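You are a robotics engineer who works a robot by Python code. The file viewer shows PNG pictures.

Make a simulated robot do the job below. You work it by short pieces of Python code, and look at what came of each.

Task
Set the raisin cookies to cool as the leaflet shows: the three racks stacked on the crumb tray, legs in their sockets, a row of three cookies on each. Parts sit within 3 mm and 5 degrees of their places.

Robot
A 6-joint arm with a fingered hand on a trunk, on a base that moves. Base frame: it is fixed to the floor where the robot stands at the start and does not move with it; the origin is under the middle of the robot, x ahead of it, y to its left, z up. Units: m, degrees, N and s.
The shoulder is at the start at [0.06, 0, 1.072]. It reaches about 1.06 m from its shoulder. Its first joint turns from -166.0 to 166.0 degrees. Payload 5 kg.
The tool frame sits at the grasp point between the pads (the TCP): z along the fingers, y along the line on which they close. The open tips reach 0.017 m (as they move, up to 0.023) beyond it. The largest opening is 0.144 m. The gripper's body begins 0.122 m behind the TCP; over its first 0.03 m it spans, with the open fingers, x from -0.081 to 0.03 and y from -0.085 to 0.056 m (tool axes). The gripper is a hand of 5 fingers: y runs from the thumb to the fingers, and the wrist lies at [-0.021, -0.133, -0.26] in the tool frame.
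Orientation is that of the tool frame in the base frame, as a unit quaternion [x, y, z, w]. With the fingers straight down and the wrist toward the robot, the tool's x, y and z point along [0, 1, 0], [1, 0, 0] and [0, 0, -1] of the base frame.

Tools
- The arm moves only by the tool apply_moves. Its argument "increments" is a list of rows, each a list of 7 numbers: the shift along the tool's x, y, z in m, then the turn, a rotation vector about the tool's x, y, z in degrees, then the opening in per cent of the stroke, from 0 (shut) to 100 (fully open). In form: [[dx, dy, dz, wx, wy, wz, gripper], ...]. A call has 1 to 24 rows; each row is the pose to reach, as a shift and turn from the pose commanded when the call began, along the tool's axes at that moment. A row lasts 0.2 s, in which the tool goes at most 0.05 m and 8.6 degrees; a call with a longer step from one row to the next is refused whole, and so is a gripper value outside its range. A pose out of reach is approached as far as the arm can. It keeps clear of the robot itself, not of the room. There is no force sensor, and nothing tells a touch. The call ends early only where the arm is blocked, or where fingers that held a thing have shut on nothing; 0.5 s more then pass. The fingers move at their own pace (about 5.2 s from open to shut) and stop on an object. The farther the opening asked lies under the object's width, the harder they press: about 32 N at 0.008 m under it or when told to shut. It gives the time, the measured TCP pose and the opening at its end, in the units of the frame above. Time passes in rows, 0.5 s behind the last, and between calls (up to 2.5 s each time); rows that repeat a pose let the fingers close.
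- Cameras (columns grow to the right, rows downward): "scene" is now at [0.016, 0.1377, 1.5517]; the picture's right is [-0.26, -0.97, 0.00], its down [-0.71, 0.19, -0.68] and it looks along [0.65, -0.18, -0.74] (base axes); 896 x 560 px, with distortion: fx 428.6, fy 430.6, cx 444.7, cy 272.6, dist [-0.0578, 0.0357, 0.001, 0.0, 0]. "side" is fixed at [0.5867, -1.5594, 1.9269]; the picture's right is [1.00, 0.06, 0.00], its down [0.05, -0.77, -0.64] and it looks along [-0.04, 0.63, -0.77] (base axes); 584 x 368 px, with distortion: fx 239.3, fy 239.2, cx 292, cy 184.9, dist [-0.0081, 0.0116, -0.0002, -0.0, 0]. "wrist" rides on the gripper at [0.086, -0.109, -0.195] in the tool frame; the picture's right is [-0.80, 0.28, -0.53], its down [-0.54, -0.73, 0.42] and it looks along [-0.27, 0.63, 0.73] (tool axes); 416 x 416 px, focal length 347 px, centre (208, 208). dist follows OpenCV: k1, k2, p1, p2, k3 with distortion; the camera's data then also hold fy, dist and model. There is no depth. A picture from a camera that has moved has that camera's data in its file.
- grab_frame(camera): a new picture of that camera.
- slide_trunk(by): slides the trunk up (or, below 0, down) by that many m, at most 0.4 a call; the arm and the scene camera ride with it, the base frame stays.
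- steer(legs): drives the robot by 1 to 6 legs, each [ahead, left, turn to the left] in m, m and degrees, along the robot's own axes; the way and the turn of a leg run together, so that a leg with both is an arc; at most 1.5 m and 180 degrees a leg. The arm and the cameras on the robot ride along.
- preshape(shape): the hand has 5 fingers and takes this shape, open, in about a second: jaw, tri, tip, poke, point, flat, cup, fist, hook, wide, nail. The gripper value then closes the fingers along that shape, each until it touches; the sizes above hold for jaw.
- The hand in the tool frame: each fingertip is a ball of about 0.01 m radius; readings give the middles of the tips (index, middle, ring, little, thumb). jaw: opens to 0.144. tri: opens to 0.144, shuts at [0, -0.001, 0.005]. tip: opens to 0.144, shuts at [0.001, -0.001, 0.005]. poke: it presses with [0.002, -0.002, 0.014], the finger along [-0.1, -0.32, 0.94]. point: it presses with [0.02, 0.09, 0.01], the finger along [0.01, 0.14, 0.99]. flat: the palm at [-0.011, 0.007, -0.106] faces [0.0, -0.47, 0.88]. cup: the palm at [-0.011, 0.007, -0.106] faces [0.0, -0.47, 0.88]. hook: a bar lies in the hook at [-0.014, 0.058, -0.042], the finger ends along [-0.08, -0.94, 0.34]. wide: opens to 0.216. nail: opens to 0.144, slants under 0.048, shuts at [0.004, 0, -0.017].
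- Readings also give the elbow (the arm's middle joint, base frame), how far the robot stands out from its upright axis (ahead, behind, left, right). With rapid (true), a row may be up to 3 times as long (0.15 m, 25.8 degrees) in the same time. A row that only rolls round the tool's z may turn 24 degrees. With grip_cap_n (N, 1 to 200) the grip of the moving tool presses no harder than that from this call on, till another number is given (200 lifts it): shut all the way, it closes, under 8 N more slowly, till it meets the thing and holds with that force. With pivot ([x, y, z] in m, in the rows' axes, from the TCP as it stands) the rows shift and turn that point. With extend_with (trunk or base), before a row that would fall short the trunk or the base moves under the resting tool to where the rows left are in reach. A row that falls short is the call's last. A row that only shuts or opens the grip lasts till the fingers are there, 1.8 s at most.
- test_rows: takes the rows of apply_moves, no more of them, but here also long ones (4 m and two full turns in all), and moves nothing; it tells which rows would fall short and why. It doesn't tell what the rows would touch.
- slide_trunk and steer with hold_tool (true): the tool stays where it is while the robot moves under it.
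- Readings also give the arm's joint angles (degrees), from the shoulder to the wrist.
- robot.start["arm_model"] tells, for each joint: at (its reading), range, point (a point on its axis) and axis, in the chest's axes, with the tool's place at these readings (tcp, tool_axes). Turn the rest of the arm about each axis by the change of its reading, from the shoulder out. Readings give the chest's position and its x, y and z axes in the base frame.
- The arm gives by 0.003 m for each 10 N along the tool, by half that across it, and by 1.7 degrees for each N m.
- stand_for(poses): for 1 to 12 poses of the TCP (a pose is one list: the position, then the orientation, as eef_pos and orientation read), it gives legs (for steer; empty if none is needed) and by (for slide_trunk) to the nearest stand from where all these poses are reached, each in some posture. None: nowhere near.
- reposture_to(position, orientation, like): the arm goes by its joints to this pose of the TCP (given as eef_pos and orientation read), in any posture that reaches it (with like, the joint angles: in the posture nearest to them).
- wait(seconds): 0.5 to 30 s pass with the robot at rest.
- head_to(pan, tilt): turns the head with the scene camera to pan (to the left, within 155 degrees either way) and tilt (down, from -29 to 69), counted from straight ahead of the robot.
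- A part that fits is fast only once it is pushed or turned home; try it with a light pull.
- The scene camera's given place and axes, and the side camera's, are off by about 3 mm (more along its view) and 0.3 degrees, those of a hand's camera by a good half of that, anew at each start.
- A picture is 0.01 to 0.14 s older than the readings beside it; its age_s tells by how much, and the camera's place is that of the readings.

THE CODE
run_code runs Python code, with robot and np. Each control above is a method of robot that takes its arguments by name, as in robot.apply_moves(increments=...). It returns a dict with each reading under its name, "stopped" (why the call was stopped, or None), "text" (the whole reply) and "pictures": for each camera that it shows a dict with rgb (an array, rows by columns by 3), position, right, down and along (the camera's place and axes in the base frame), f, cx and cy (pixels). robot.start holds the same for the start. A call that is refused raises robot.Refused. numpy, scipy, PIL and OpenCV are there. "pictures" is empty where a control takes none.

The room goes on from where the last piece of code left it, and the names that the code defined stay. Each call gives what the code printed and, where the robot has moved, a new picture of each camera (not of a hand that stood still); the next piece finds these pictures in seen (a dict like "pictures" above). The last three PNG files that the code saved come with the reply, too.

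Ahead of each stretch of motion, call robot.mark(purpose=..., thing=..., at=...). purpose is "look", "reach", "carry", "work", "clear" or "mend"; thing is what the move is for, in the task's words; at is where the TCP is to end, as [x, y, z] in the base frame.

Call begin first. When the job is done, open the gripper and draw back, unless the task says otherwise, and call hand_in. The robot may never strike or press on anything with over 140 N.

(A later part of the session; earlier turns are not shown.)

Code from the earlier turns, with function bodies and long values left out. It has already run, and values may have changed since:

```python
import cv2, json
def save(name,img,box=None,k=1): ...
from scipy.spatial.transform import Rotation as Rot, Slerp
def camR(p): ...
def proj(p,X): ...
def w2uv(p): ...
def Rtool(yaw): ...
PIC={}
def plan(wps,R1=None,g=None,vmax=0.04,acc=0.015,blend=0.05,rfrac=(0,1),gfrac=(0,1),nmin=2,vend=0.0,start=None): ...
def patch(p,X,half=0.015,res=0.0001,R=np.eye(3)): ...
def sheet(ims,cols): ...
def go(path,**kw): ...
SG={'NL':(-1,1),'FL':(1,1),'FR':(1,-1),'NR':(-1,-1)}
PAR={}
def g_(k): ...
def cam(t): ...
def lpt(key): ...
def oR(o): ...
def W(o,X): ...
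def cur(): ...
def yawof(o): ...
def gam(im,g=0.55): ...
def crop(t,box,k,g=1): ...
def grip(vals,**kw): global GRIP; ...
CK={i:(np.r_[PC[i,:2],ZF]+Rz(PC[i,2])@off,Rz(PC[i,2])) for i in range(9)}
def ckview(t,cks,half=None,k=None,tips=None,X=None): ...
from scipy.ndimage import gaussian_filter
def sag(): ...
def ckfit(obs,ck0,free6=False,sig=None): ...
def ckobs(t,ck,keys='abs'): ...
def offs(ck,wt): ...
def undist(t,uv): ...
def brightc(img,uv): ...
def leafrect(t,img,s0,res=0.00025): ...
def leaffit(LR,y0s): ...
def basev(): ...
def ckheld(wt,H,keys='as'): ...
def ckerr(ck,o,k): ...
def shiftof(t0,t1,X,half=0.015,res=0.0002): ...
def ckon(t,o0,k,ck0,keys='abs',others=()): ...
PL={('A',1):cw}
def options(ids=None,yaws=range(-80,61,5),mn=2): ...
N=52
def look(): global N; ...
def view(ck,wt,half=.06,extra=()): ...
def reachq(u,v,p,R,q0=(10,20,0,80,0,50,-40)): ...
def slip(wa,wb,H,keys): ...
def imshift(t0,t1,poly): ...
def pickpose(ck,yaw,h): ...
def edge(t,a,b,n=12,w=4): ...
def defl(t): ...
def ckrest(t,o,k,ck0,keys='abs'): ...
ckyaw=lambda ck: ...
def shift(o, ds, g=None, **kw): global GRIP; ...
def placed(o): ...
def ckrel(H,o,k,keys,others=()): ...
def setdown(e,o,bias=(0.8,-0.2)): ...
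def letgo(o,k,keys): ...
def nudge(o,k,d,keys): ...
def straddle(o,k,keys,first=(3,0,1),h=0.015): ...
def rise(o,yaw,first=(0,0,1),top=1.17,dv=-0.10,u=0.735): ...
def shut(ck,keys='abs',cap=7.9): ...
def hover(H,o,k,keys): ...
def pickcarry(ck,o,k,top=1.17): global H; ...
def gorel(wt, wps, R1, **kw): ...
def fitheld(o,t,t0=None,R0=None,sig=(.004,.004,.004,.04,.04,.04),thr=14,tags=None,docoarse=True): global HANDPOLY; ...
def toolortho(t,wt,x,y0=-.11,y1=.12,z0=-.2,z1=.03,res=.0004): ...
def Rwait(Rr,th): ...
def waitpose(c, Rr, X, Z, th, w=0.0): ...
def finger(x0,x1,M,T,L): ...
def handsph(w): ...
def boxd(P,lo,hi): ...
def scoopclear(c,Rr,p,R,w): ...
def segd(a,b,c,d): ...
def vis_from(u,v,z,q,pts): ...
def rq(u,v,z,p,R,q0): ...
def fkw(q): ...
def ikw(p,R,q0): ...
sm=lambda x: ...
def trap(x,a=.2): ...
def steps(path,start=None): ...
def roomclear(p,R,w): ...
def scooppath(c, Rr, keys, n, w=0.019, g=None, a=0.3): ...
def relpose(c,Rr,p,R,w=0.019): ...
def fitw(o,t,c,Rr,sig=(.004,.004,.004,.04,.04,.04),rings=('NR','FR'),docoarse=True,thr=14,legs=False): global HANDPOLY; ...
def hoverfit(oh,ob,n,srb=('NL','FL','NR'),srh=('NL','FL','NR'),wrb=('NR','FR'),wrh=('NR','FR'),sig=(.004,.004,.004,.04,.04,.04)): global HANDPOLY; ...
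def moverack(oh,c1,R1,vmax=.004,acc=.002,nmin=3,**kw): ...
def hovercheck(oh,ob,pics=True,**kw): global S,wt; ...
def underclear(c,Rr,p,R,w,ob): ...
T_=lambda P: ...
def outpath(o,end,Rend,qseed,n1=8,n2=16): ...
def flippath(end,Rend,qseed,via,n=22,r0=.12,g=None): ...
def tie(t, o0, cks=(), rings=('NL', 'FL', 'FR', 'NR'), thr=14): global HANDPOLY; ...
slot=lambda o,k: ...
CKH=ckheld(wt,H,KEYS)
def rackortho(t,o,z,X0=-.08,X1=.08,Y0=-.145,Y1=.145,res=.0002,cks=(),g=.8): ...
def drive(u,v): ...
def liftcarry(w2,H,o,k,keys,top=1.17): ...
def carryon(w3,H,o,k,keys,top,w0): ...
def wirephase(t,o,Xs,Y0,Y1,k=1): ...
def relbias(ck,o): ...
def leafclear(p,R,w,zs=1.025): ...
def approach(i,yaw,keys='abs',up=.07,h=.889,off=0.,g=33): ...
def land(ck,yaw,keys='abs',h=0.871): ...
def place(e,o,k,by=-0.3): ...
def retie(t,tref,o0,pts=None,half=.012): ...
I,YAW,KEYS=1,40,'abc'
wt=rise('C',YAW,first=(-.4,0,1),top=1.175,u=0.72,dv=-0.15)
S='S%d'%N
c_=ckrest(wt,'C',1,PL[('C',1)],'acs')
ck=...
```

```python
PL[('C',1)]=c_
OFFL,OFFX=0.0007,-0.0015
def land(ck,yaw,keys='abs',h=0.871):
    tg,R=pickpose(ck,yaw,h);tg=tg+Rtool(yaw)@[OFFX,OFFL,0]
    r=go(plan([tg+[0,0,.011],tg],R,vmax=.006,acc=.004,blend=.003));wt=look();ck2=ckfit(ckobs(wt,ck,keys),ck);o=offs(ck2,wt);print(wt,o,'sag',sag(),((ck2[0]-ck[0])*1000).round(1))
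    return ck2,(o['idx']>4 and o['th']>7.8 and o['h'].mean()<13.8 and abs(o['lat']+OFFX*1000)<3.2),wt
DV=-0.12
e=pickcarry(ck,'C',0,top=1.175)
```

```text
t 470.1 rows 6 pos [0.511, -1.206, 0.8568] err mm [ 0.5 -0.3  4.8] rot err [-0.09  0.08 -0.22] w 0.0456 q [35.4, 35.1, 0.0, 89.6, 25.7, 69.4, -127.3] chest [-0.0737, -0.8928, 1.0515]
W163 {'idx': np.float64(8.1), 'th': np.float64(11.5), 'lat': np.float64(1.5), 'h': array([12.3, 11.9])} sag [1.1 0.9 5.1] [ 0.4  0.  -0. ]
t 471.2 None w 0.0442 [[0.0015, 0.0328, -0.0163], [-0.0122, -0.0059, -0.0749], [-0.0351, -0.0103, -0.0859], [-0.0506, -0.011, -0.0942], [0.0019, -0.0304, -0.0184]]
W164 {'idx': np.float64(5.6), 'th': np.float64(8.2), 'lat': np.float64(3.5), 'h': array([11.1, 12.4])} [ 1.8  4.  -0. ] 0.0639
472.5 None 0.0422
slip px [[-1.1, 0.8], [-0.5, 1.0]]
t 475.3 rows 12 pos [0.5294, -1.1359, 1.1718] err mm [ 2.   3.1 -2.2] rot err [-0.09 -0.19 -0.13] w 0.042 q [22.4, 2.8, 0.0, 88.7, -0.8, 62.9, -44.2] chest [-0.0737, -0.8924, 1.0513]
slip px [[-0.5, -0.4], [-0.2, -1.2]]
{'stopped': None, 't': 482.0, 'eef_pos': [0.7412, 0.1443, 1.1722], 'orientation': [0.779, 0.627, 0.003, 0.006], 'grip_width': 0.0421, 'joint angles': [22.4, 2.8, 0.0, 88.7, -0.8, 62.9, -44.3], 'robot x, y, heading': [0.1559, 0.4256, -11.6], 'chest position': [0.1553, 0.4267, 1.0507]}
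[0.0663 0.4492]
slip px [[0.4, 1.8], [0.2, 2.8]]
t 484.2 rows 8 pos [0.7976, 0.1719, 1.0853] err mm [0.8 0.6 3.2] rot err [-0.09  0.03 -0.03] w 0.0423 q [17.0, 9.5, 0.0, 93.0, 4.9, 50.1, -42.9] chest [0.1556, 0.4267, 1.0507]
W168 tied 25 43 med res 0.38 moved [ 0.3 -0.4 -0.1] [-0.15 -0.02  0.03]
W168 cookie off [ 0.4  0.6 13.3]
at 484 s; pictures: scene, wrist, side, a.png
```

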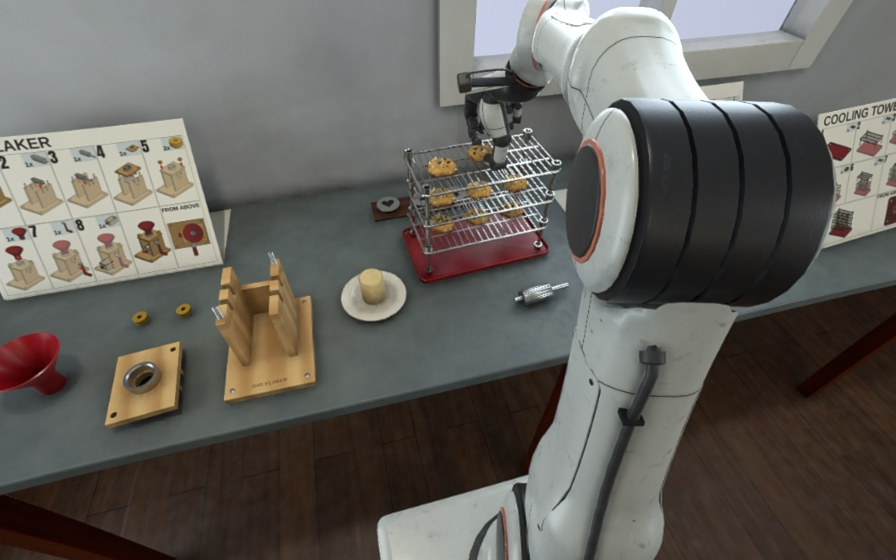

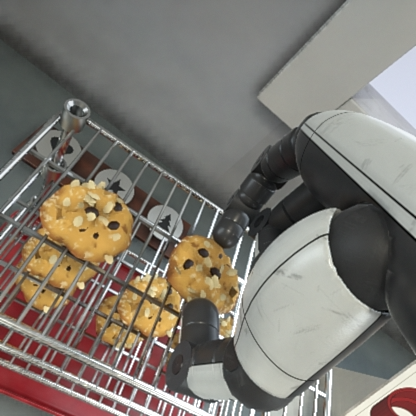

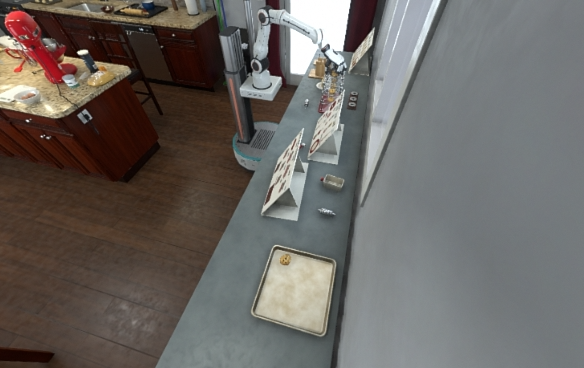

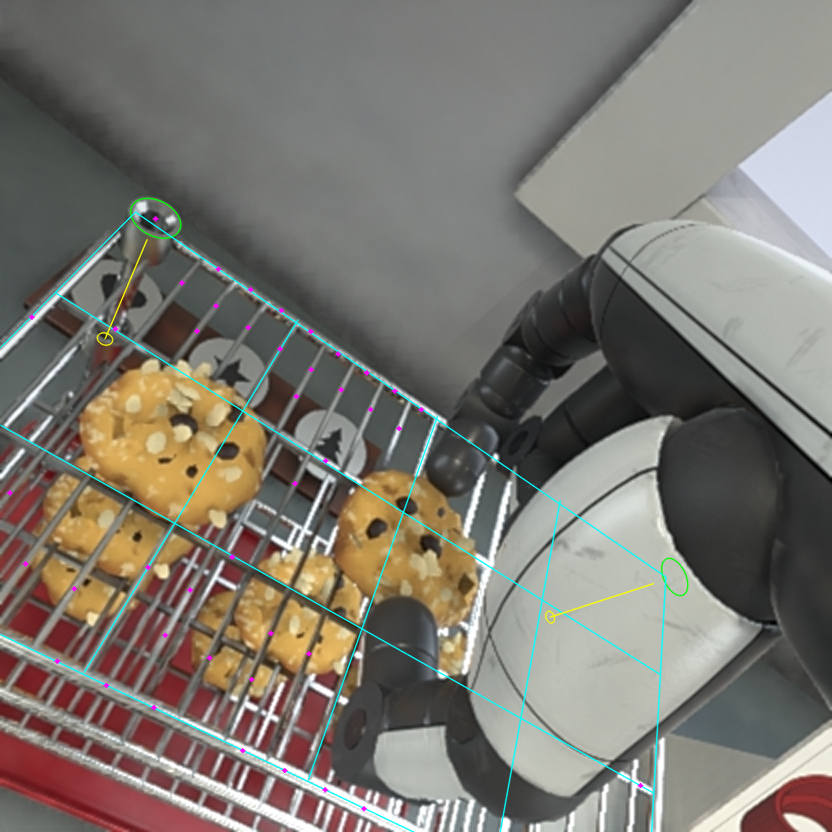

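```python
wt='W%d'%N
for ks in('acs','abs'): ckrest(wt,'C',1,PL[('C',1)],ks)
print(relbias(CKH,'C'),np.degrees(Rot.from_matrix(CKH[1]).as_euler('xyz')).round(1))
_rb=relbias;relbias=lambda ck,o:_rb(ck,o)*0.6
e=place(e,'C',0,by=0.1);print(e)
```

```text
cookie 1 [-1.8 -0.3  0. ] yaw -97.4
   cookie 1 [-2.4 -0.5 -0. ] yaw -96.1
-1.2 [-1.   0.7 42.8]
t 485.2 None 0.0426
W169 tied 26 46 med res 0.4 moved [-0.8 -0.3 -0.9] [0.1  0.01 0.03]
W169 cookie off [-1.3  0.9 -0.1]
t 487.5 None w 0.0453 [[0.002, 0.0339, -0.0154], [-0.012, -0.0031, -0.084], [-0.0356, -0.0062, -0.0935], [-0.0536, -0.0068, -0.1003], [0.0012, -0.0336, -0.0179]]
W170 tied 28 48 med res 0.49 moved [-0.1 -0.2  0.2] [ 0.1  -0.05 -0.02]
   cookie 0 [-2.   1.3 -0. ] yaw 43.4
{'idx': np.float64(7.3), 'th': np.float64(10.8), 'lat': np.float64(3.4), 'h': array([11.8, 13. ])}
[-2.   1.3 -0. ]
at 488 s; pictures: scene, wrist, side, a.png, b.png
```

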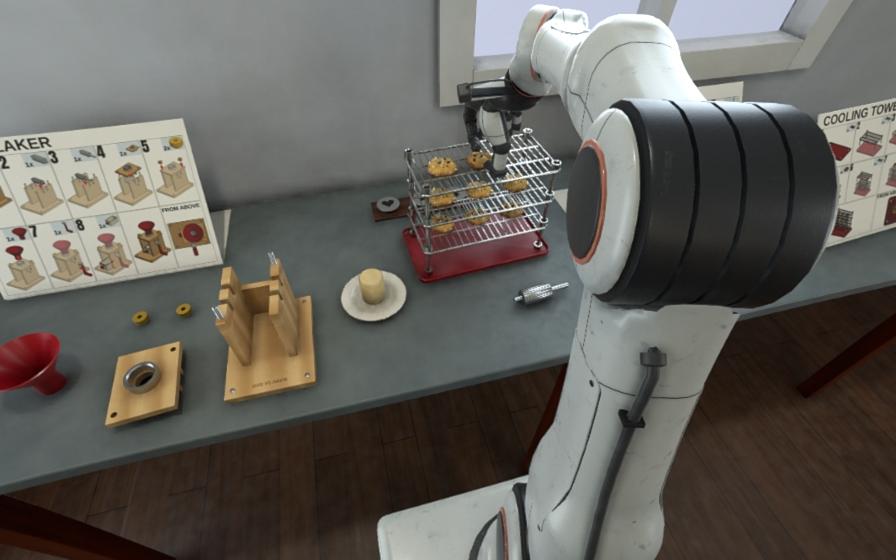

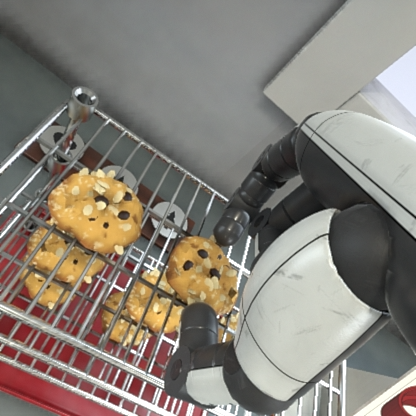

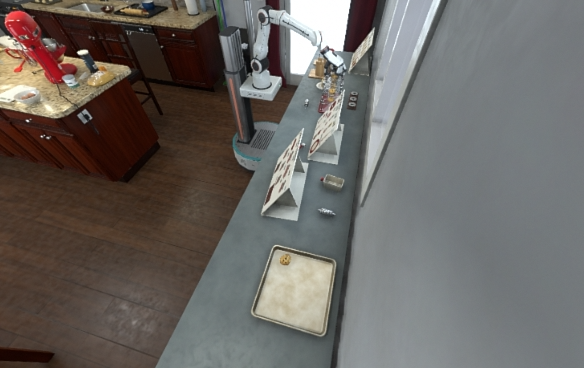

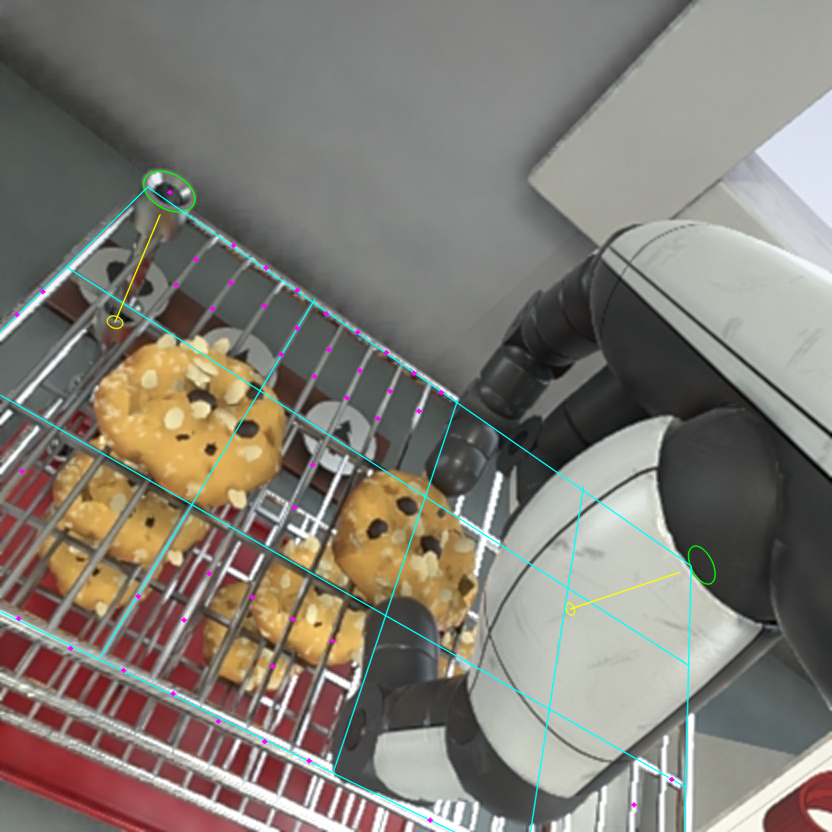

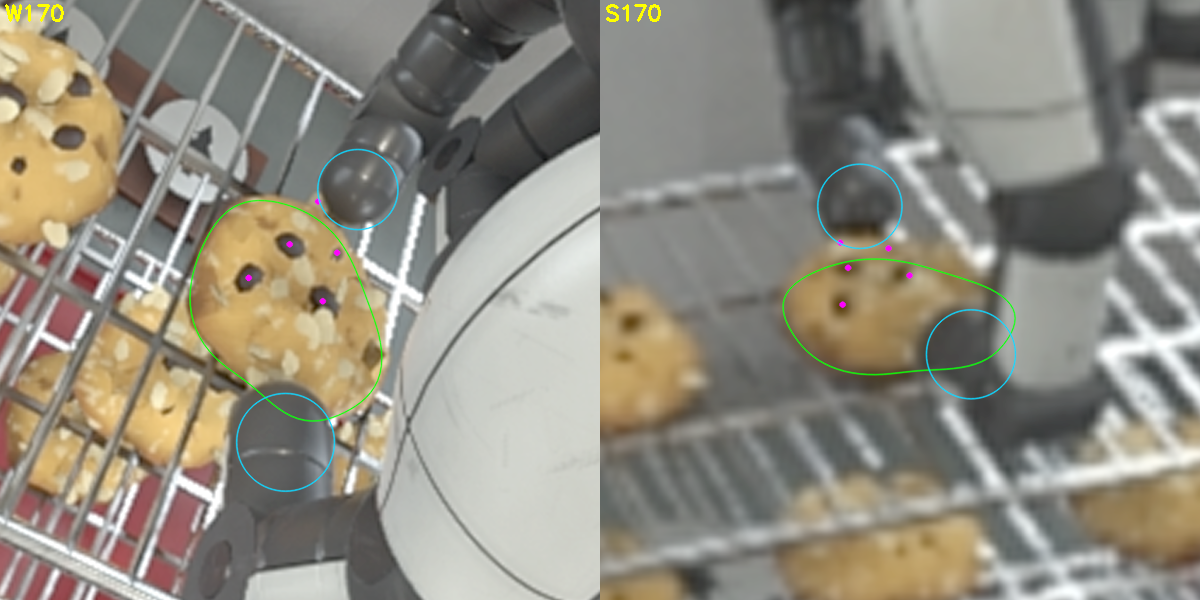

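```python
robot.mark(purpose='mend',thing='raisin cookie',at=(cur()[0]+oR('C')@[.0026,-.0014,0]).tolist())
r=grip([0],grip_cap_n=5);r=shift('C',[(1.3,-.7,.3),(2.6,-1.4,.3)])
wt=look();tie(wt,'C',list(PL.values()));c_=ckrest(wt,'C',0,PL[('C',0)],'abc');print(offs(c_,wt));PL[('C',0)]=c_
e=ckerr(c_,'C',0)
if np.hypot(e[0]-.4,e[1])<.9:
    robot.mark(purpose='clear',thing='raisin cookie',at=cur()[0].tolist());r=grip([33],grip_cap_n=10)
    wt=look();tie(wt,'C',list(PL.values()));c_=ckrest(wt,'C',0,PL[('C',0)],'abc');print(offs(c_,wt));PL[('C',0)]=c_
for ks in('acs','abs'): ckrest(wt,'C',1,PL[('C',1)],ks)
save('a.png',rackortho(wt,'C',0,Y0=-0.04,res=.00017))
```

```text
t 488.6 None w 0.0416 [[0.0025, 0.0321, -0.0153], [-0.0116, -0.005, -0.0754], [-0.0349, -0.0101, -0.0847], [-0.0507, -0.0102, -0.094], [0.0024, -0.0292, -0.0176]]
t 489.5 None 0.041
W171 tied 24 44 med res 0.49 moved [ 0.3  0.7 -1. ] [ 0.1  -0.1   0.03]
   cookie 0 [-0.1  1.1 -0. ] yaw 46.0
{'idx': np.float64(5.1), 'th': np.float64(7.2), 'lat': np.float64(3.1), 'h': array([12. , 12.1])}
   cookie 1 [-1.8 -0.2  0. ] yaw -96.9
   cookie 1 [-2.3 -0.6 -0. ] yaw -96.1
at 490 s; pictures: scene, wrist, side, a.png
```

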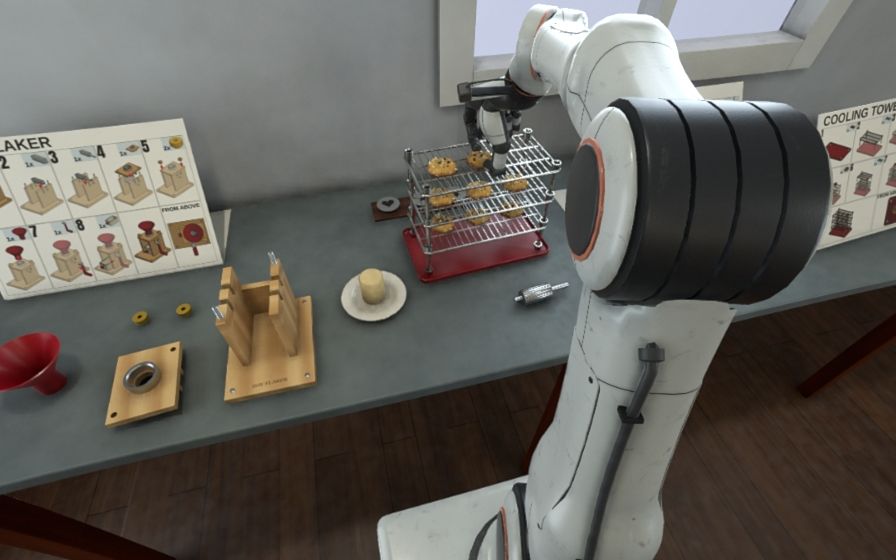

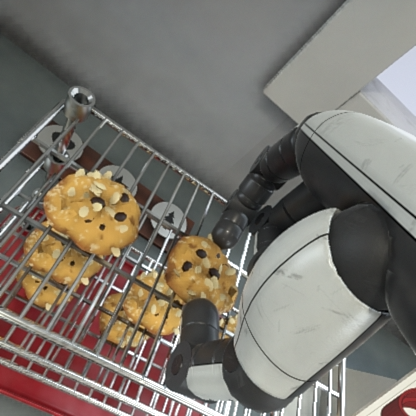

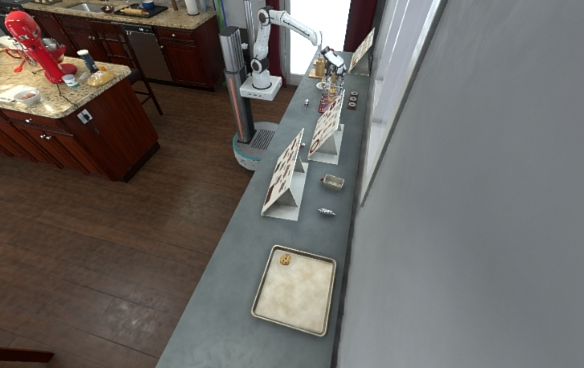

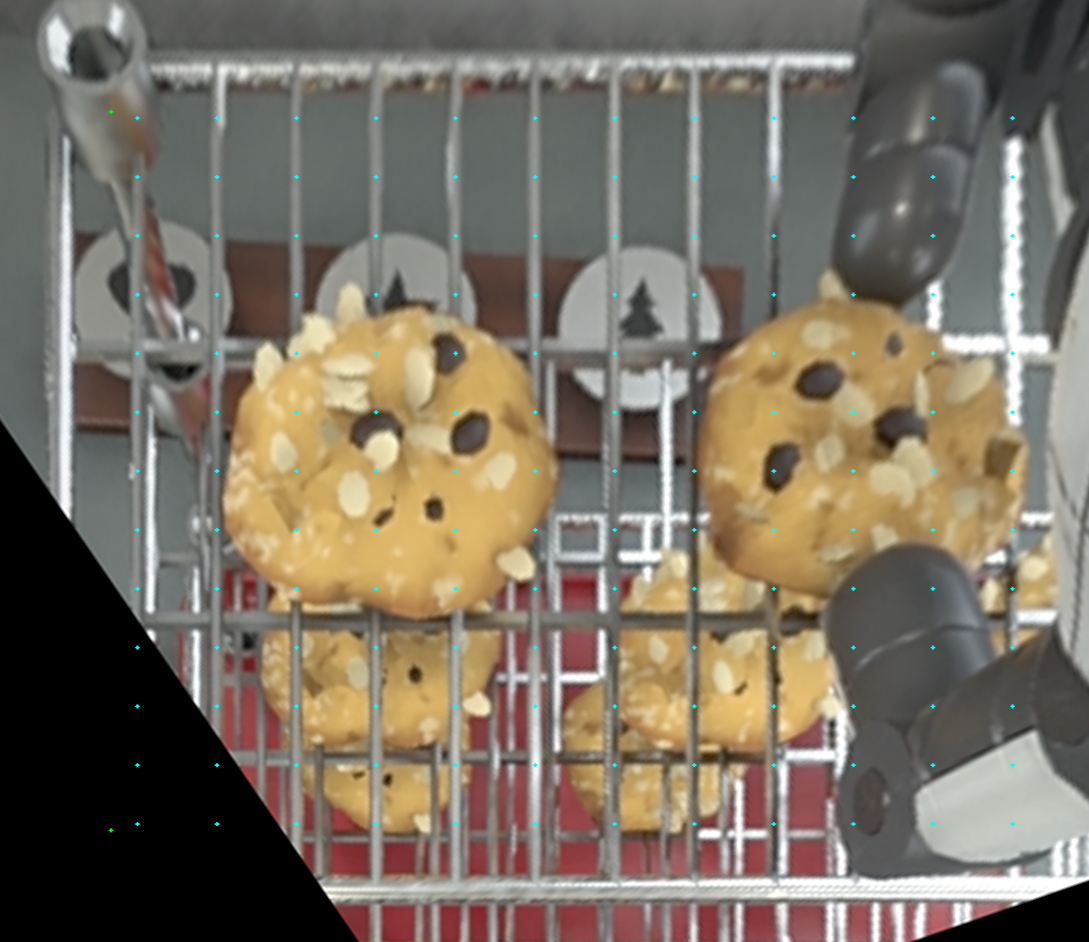

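```python
r=shift('C',[(.6,-.8,-.1)]);robot.mark(purpose='clear',thing='raisin cookie',at=cur()[0].tolist());r=grip([33],grip_cap_n=10)
wt=look();tie(wt,'C',list(PL.values()));c_=ckrest(wt,'C',0,PL[('C',0)],'abc');print(offs(c_,wt));PL[('C',0)]=c_
save('a.png',rackortho(wt,'C',0,Y0=-0.04,res=.00017))
save('b.png',np.hstack([crop('S162',(300,290,420,370),6),crop('S150',(260,285,380,365),6)]))
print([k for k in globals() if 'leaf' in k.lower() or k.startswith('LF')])
```

```text
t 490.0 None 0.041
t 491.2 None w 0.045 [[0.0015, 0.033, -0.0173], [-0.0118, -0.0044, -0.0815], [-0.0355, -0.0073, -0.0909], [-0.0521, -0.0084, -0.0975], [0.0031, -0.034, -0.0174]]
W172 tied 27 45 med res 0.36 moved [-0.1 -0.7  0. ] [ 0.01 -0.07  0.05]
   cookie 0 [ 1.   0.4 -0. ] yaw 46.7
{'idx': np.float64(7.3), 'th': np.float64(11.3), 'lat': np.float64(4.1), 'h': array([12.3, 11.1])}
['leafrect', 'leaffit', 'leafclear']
at 491 s; pictures: scene, wrist, side, a.png, b.png
```

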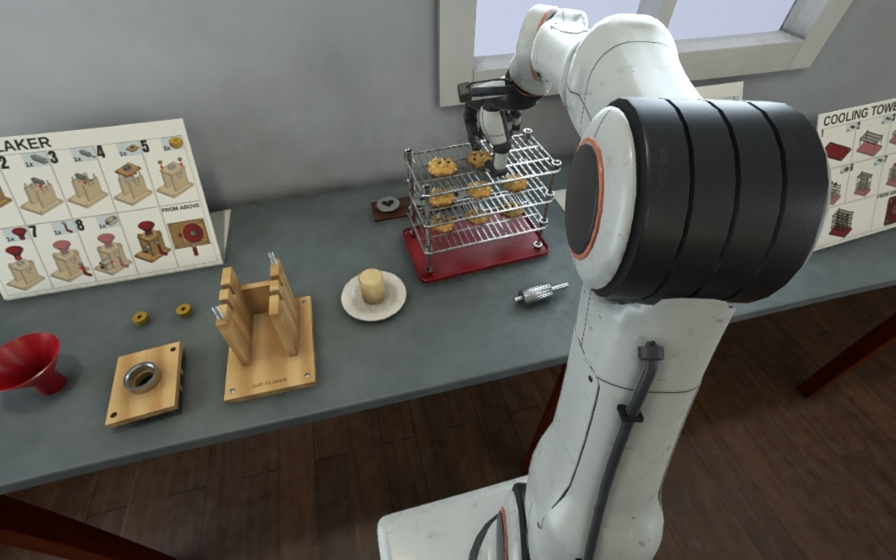

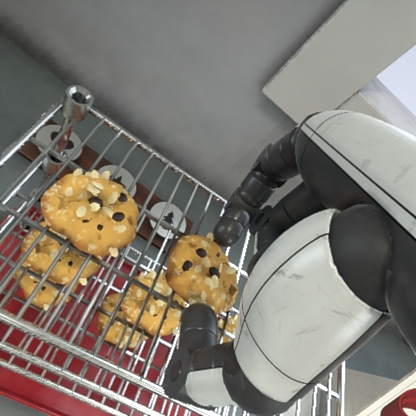

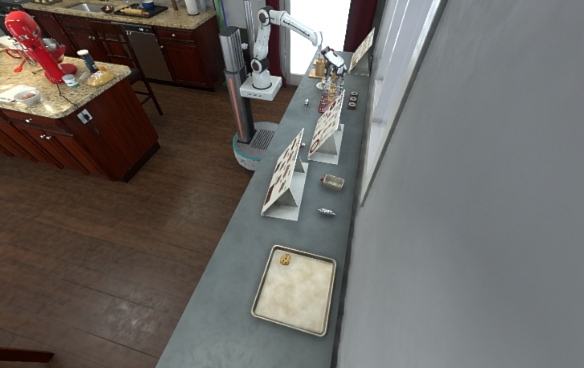

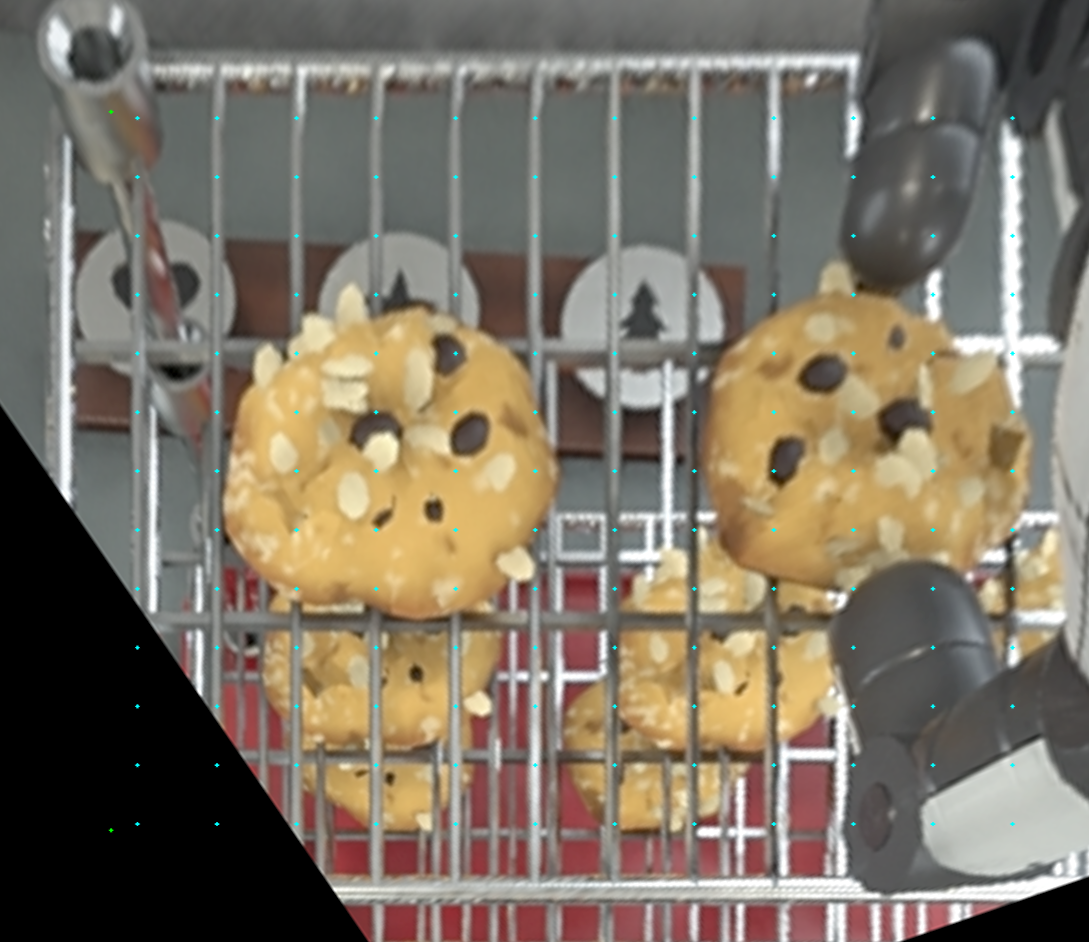

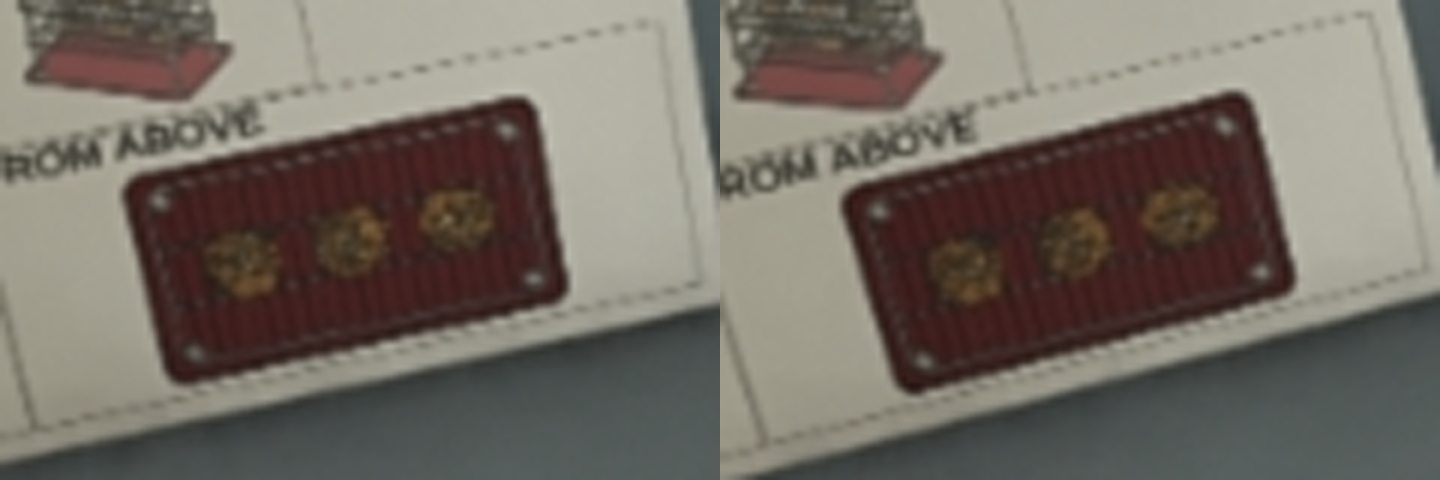

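```python
a=[(326.3,323.2),(384,310.7),(388.6,336),(332,348.3)];b=[(286,319.8),(343.6,305),(349.6,329.8),(293.4,344.3)]
print([(t,round(w2uv(PIC[t]['position'])[1],2),round(PIC[t]['position'][2],2)) for t in PIC if t[0]=='S' and w2uv(PIC[t]['position'])[1]<-.5 and int(t[1:])>76])
```

```text
(obs)
[('S104', np.float64(-0.77), np.float64(1.43)), ('S105', np.float64(-0.77), np.float64(1.43)), ('S106', np.float64(-0.77), np.float64(1.43)), ('S107', np.float64(-0.77), np.float64(1.43)), ('S108', np.float64(-0.77), np.float64(1.43)), ('S109', np.float64(-0.77), np.float64(1.43)), ('S116', np.float64(-1.04), np.float64(1.53)), ('S117', np.float64(-1.05), np.float64(1.53)), ('S118', np.float64(-1.05), np.float64(1.53)), ('S119', np.float64(-1.05), np.float64(1.53)), ('S120', np.float64(-1.05), np.float64(1.53)), ('S121', np.float64(-1.05), np.float64(1.53)), ('S127', np.float64(-1.0), np.float64(1.53)), ('S128', np.float64(-1.0), np.float64(1.53)), ('S129', np.float64(-0.99), np.float64(1.53)), ('S130', np.float64(-0.99), np.float64(1.53)), ('S131', np.float64(-1.0), np.float64(1.53)), ('S138', np.float64(-0.65), np.float64(1.53)), ('S139', np.float64(-0.65), np.float64(1.53)), ('S140', np.float64(-0.65), np.float64(1.53)), ('S141', np.float64(-0.65), np.float64(1.53)), ('S142', np.float64(-0.65), np.float64(1.53)), ('S143', np.float64(-0.65), np.float64(1.53)), ('S150', np.float64(-0.8), np.float64(1.53)), ('S151', np.float64(-0.79), np.float64(1.53)), ('S152', np.float64(-0.79), np.float64(1.53)), ('S153', np.float64(-0.8), np.float64(1.53)), ('S154', np.float64(-0.79), np.float64(1.53)), ('S162', np.float64(-0.76), np.float64(1.53)), ('S163', np.float64(-0.75), np.float64(1.53)), ('S164', np.float64(-0.75), np.float64(1.53)), ('S165', np.float64(-0.76), np.float64(1.53)), ('S166',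 np.float64(-0.75), np.float64(1.53))]
at 491 s; pictures: none, as the robot has not moved
```

```python
def rayof(t,uv): c=cam(t);n=np.r_[undist(t,np.array([uv],float))[0],1];d=camR(c)@n;return c['position'],d/np.linalg.norm(d)
def tri2(obs):
    A=np.zeros((3,3));b_=np.zeros(3)
    for t,uv in obs: o,d=rayof(t,uv);M=np.eye(3)-np.outer(d,d);A+=M;b_+=M@o
    return np.linalg.solve(A,b_)
c104=[(282.5,277),(347,261.5),(352.5,287),(290.5,303.5)]
P3=np.array([tri2([('S162',brightc(PIC['S162']['rgb'],a[i])),('S150',brightc(PIC['S150']['rgb'],b[i])),('S104',brightc(PIC['S104']['rgb'],c104[i]))]) for i in range(4)]);print([w2uv(p).round(3) for p in P3])
tags=[t for t in PIC if t[0]=='S' and -.9<w2uv(PIC[t]['position'])[1]<-.5 and t[1:].isdigit()];LRs=[]
for t in tags:
    try:
        LR,s_=leafrect(t,PIC[t]['rgb'],proj(cam(t),P3));LRs.append(LR)
    except Exception as e_: print(t,e_)
ref=np.median(LRs,0).astype(np.float32);out=[]
for LR in LRs:
    Hm=np.eye(3,dtype=np.float32)
    try:
        sm4=lambda x:cv2.resize(x.mean(2),None,fx=.25,fy=.25,interpolation=cv2.INTER_AREA)
        cc,Hm=cv2.findTransformECC(sm4(ref),sm4(LR),Hm,cv2.MOTION_HOMOGRAPHY,(3,60,1e-6));Sx=np.array([[4,0,1.5],[0,4,1.5],[0,0,1.]]);out.append(cv2.warpPerspective(LR,Sx@Hm@np.linalg.inv(Sx),LR.shape[1::-1],flags=cv2.INTER_LINEAR+cv2.WARP_INVERSE_MAP,borderMode=cv2.BORDER_REPLICATE))
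    except Exception as e_: pass
LRm=np.mean(out,0);print(len(out));best=None
im=leaffit(LRm,(0,0,0));im=leaffit(LRm,(180,180,180));im=leaffit(LRm,(90,90,90));im=leaffit(LRm,(-90,-90,-90))
sh=LRm+1.5*(LRm-gaussian_filter(LRm,(14,14,0)));save('a.png',np.clip(sh*1.8,0,255).astype(np.uint8))
ch=np.clip((LRm[...,1]-LRm[...,0]*0.42)/28,0,1)
for k in(1,0,-1):
    j=int((.16-k*.079)/.00025);w_=np.clip(ch[220:500,j-140:j+140]-.3,0,.5);I_,J_=np.mgrid[220:500,j-140:j+140];print(k,round((.09-(w_*I_).sum()/w_.sum()*.00025)*1000,1),round((.16-(w_*J_).sum()/w_.sum()*.00025)*1000,1))
```

```text
[array([ 0.579, -0.642,  0.92 ]), array([ 0.612, -0.745,  0.906]), array([ 0.527, -0.744,  0.935]), array([ 0.561, -0.642,  0.887])]
57
1 X,Y -1.4 70.5 yaw -4 6.7
0 X,Y -5.4 -14.0 yaw -10 4.3
-1 X,Y -7.9 -87.8 yaw 7 0.9
pitch, centroid from origin [ 78.76  -4.24 -10.35] res [-3.5 -1.8 -0.6  4.5  5.  -1.8]
1 X,Y -1.7 69.2 yaw 196 7.7
0 X,Y -5.7 -14.7 yaw 192 4.9
-1 X,Y -8.5 -87.6 yaw 194 1.0
pitch, centroid from origin [78.5   7.76  9.47] res [-3.2 -1.9  0.1  3.7  3.2 -1.9]
1 X,Y -1.7 69.2 yaw 196 7.7
0 X,Y -5.5 -18.6 yaw 75 6.9
-1 X,Y -7.9 -87.8 yaw 7 0.9
pitch, centroid from origin [74.51 -8.61 -2.34] res [ 9.3  9.9  5.6  9.7 -0.3  9.9]
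1 X,Y -1.4 70.5 yaw -4 6.7
0 X,Y -5.4 -14.0 yaw -10 4.3
-1 X,Y -8.5 -87.6 yaw -166 1.0
pitch, centroid from origin [ 94.55   1.28 -15.85] res [ 1.6  8.2  3.9 -1.8  3.4  8.2]
1 -0.8 72.6
0 -4.1 -10.3
-1 -6.7 -86.8
at 491 s; pictures: a.png
```

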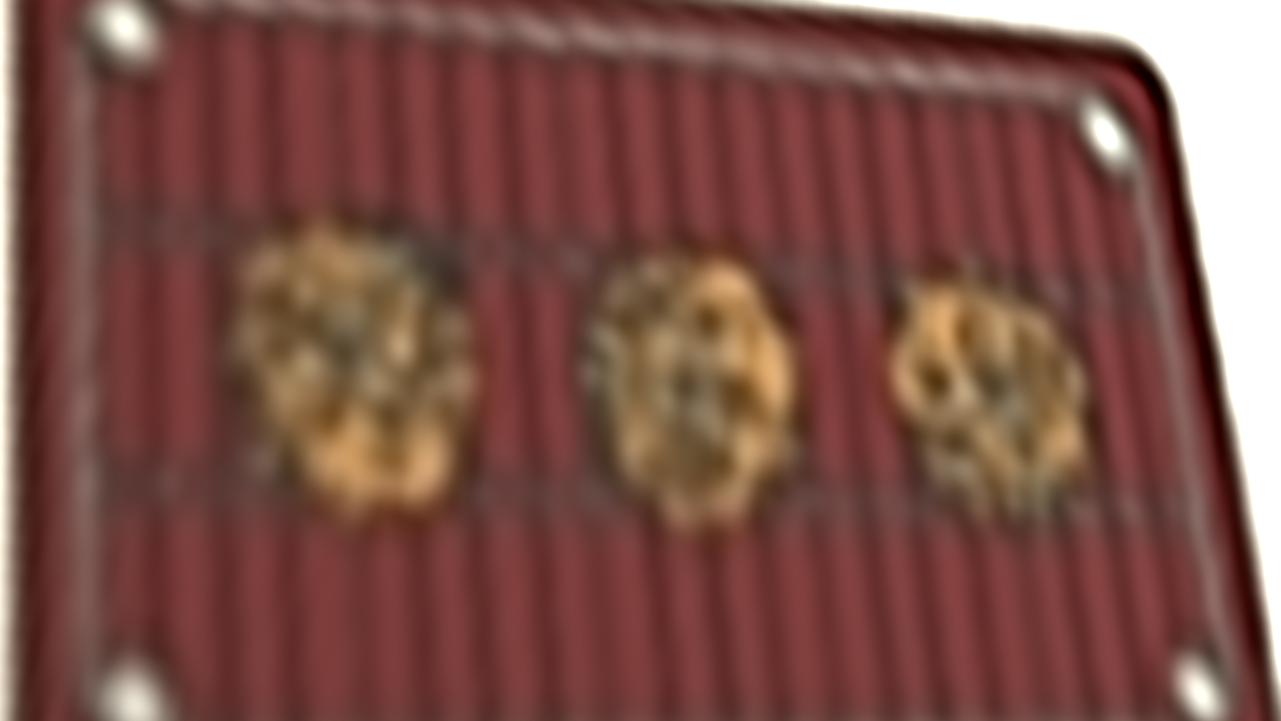

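```python
def dots(t,box):
    x0,y0,x1,y1=box;im=PIC[t]['rgb'][y0:y1,x0:x1].astype(float);m=((im[...,0]>1.35*im[...,1])&(im[...,0]>35)).astype(np.uint8);m=cv2.morphologyEx(m,cv2.MORPH_CLOSE,np.ones((7,7),np.uint8))
    c=max(cv2.findContours(m,cv2.RETR_EXTERNAL,cv2.CHAIN_APPROX_NONE)[0],key=cv2.contourArea)[:,0].astype(float);ce=c.mean(0)
    cs=[c[np.argmax((c-ce)@d)] for d in[(-1,-1),(1,-1.5),(1,1),(-1,1.5)]];return [brightc(PIC[t]['rgb'],ce+(q-ce)*[.87,.8]+[x0,y0]) for q in cs]
D={t:dots(t,bx) for t,bx in[('S162',(312,300,402,360)),('S150',(272,292,364,356)),('S104',(270,250,365,315)),('S139',(342,236,420,292)),('S127',(150,322,245,384))]};print({t:np.round(v,1).tolist() for t,v in D.items()})
P3=np.array([tri2([(t,D[t][i]) for t in D]) for i in range(4)]);print([w2uv(p).round(3) for p in P3])
LRs=[leafrect(t,PIC[t]['rgb'],proj(cam(t),P3))[0] for t in tags];ref=np.median(LRs,0).astype(np.float32);out=[]
for LR in LRs:
    try:
        cc,Hm=cv2.findTransformECC(sm4(ref),sm4(LR),np.eye(3,dtype=np.float32),cv2.MOTION_HOMOGRAPHY,(3,60,1e-6));out.append(cv2.warpPerspective(LR,Sx@Hm@np.linalg.inv(Sx),LR.shape[1::-1],flags=cv2.INTER_LINEAR+cv2.WARP_INVERSE_MAP,borderMode=cv2.BORDER_REPLICATE))
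    except Exception as e_: pass
LRm=np.mean(out,0);print(len(out));sh=LRm+1.5*(LRm-gaussian_filter(LRm,(14,14,0)));im=np.clip(sh*1.8,0,255).astype(np.uint8).copy()
for k in(1,0,-1): cv2.circle(im,(int((.16-k*.079)/.00025),360),104,(0,255,0),1,cv2.LINE_AA)
for n in SG: q=lpt(('ring',n));cv2.circle(im,(int((.16-q[1])/.00025),int((.09-q[0])/.00025)),3,(0,255,0),-1)
for i in range(-9,10): cv2.circle(im,(int((.16-i*g_('s'))/.00025),540),2,(0,255,255),-1)
save('a.png',im);ch=np.clip((LRm[...,1]-LRm[...,0]*0.42)/28,0,1)
for k in(1,0,-1):
    j=int((.16-k*.079)/.00025);w_=np.clip(ch[220:500,j-140:j+140]-.4,0,.3);I_,J_=np.mgrid[220:500,j-140:j+140];print(k,round((.09-(w_*I_).sum()/w_.sum()*.00025)*1000,1),round((.16-(w_*J_).sum()/w_.sum()*.00025)*1000,1))
```

```text
{'S162': [[326.4, 319.6], [381.1, 313.4], [386.3, 338.4], [333.8, 345.6]], 'S150': [[288.5, 316.7], [340.0, 307.0], [347.2, 332.4], [296.3, 342.3]], 'S104': [[284.3, 273.0], [341.9, 262.3], [348.5, 289.3], [293.5, 302.0]], 'S139': [[355.0, 256.3], [399.2, 249.4], [403.1, 271.2], [360.8, 280.0]], 'S127': [[158.8, 343.9], [219.2, 332.6], [230.3, 358.4], [173.5, 370.1]]}
[array([ 0.579, -0.646,  0.936]), array([ 0.587, -0.737,  0.924]), array([ 0.566, -0.739,  0.878]), array([ 0.56 , -0.648,  0.885])]
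57
1 -7.6 87.4
0 -2.6 0.6
-1 4.2 -88.2
at 491 s; pictures: a.png
```

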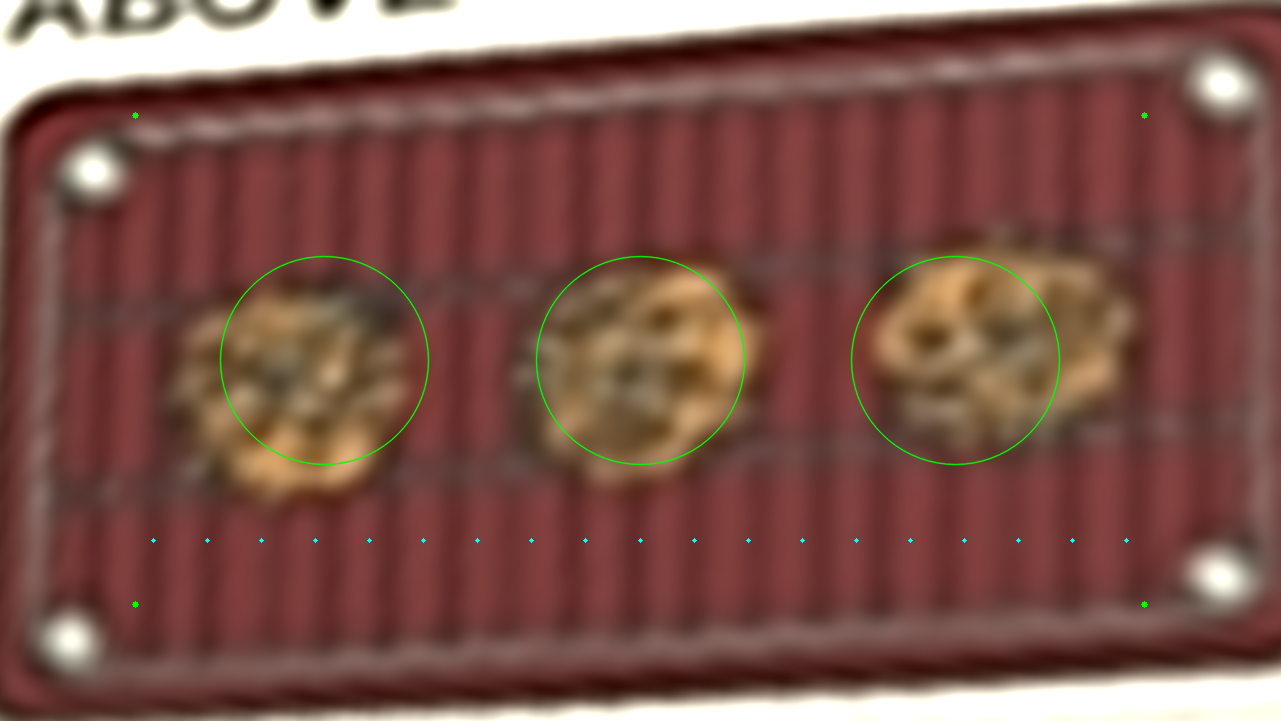

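```python
def cen(im,u):
    u=np.array(u,float)
    for _ in range(4):
        x,y=np.round(u).astype(int);w_=im[y-28:y+29,x-28:x+29,1];w_=np.clip(w_-(w_.max()+w_.min())/2,0,None);I_,J_=np.mgrid[y-28:y+29,x-28:x+29];u=np.array([(w_*J_).sum(),(w_*I_).sum()])/w_.sum()
    return u
src=np.array([cen(LRm,u) for u in[(93,172),(1222,85),(1221,577),(71,638)]]);dst=np.array([[(.16-y)/.00025,(.09-x)/.00025] for x,y in[[.0611,.1262],[.0611,-.1262],[-.0611,-.1262],[-.0611,.1262]]])
LQ=cv2.warpPerspective(LRm,cv2.findHomography(src,dst)[0],LRm.shape[1::-1],borderMode=cv2.BORDER_REPLICATE)
sh=LQ+1.5*(LQ-gaussian_filter(LQ,(14,14,0)));im=np.clip(sh*1.8,0,255).astype(np.uint8).copy()
for k in(1,0,-1): cv2.circle(im,(int((.16-k*.079)/.00025),360),104,(0,255,0),1,cv2.LINE_AA)
for i in range(-9,10): cv2.circle(im,(int((.16-i*g_('s'))/.00025),540),2,(0,255,255),-1)
save('a.png',im);ch=np.clip((LQ[...,1]-LQ[...,0]*0.42)/28,0,1)
for k in(1,0,-1):
    j=int((.16-k*.079)/.00025);w_=np.clip(ch[220:500,j-140:j+140]-.4,0,.3);I_,J_=np.mgrid[220:500,j-140:j+140];print(k,round((.09-(w_*I_).sum()/w_.sum()*.00025)*1000,1),round((.16-(w_*J_).sum()/w_.sum()*.00025)*1000,1))
save('b.png',leaffit(LQ,(200,-40,80)))
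```

```text
1 -0.2 78.6
0 -0.8 0.1
-1 0.0 -79.9
1 X,Y -0.2 78.4 yaw 205 0.6
0 X,Y -0.7 -0.2 yaw -32 0.8
-1 X,Y 0.2 -79.4 yaw 62 0.6
pitch, centroid from origin [78.33 -0.38 -0.49] res [0.4 0.5 0.1 0.  0.  0.5]
at 491 s; pictures: a.png, b.png
```

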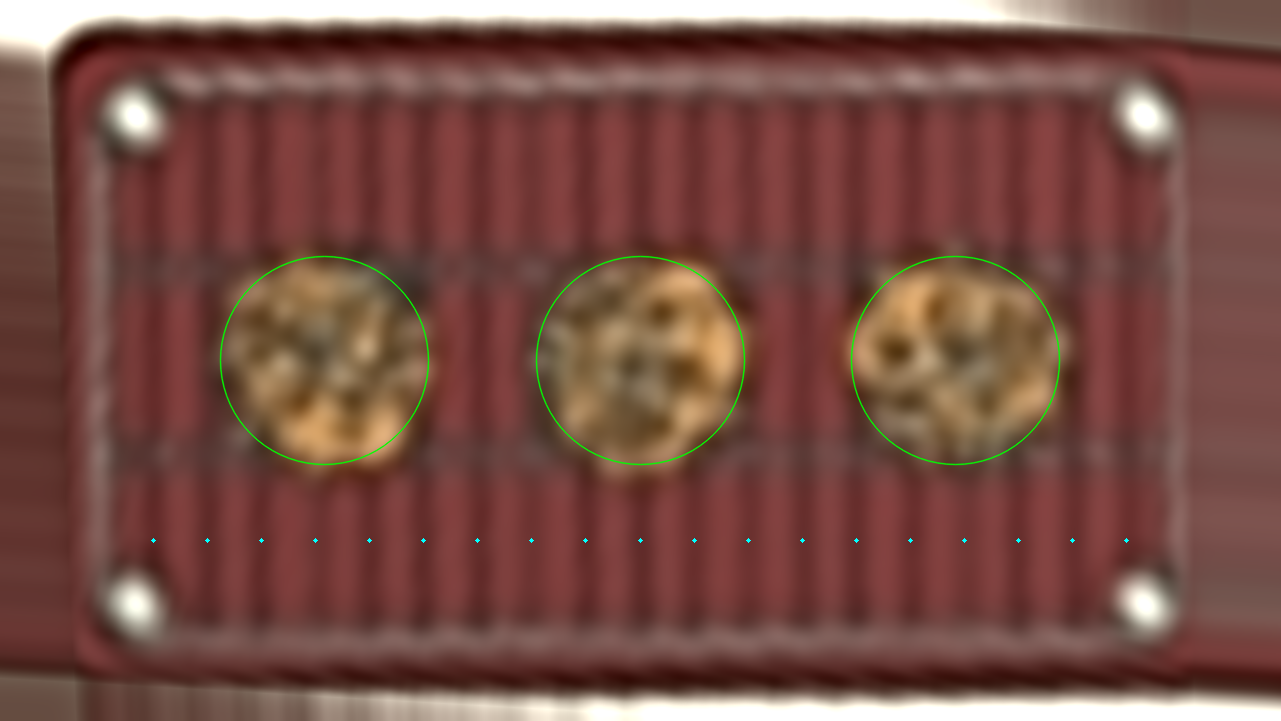

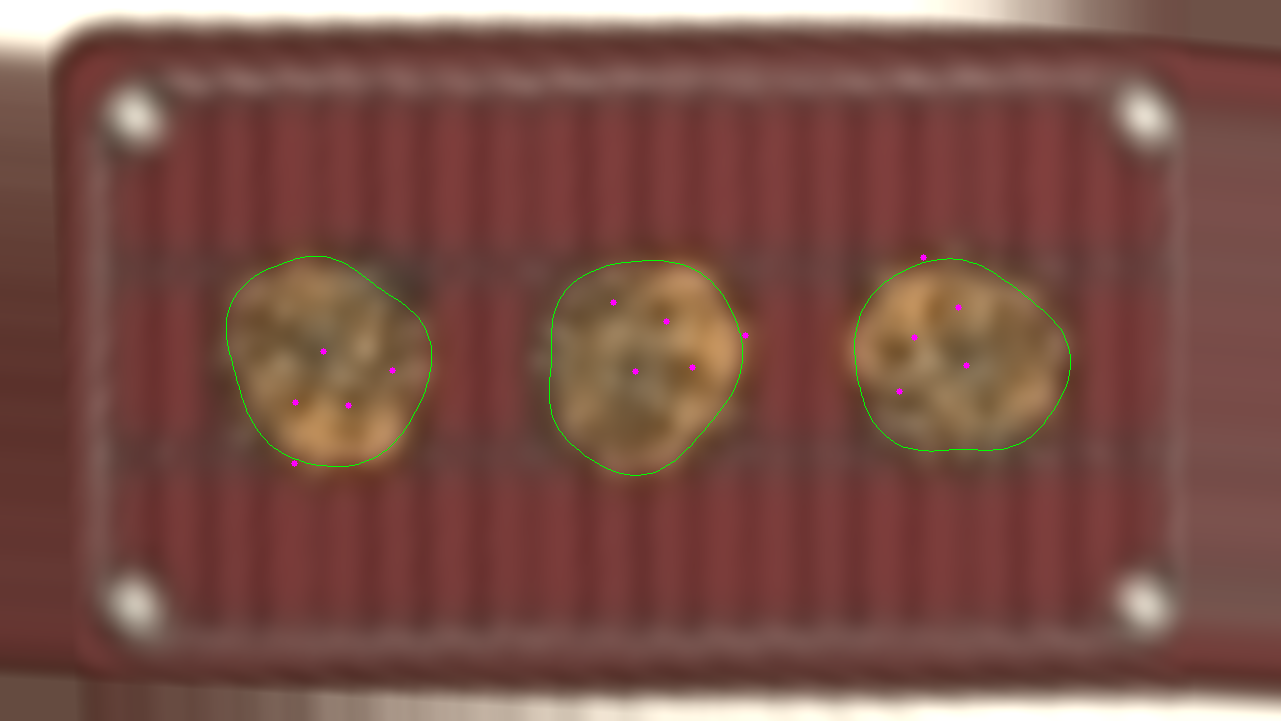

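```python
def ringtiles(ts,objs,ks):
    rows=[]
    for t in ts:
        row=[]
        for k in ks:
            for o in objs:
                X=W(o,lpt(('sock' if o=='T' else 'ring',k)));im=gam(patch(cam(t),X,.014,.00016,oR(o)),.8).copy();c_=(im.shape[1]*8,im.shape[0]*8)
                cv2.circle(im,c_,int(.0082/.00016*16),(0,255,0),1,cv2.LINE_AA,4);cv2.putText(im,t+' '+o+k,(2,12),0,.4,(255,255,0),1);row.append(im)
        rows.append(np.hstack(row))
    return np.vstack(rows)
save('a.png',ringtiles(['W156','W157','W158','W161'],'TABC',('NL','FL')));save('b.png',ringtiles(['W144','W145','W147','W148'],'TABC',('NR','FR')))
for o in 'TABC': print(o,(oR('A').T@(PAR['o_'+o][:3]-PAR['o_A'][:3])*1000).round(2),round(yawof(o),2))
```

```text
T [  1.44  -0.79 -57.99] -8.26
A [0. 0. 0.] -8.35
B [ 0.3  -0.9  69.62] -8.35
C [  0.3   -0.4  139.25] -8.35
at 491 s; pictures: a.png, b.png
```

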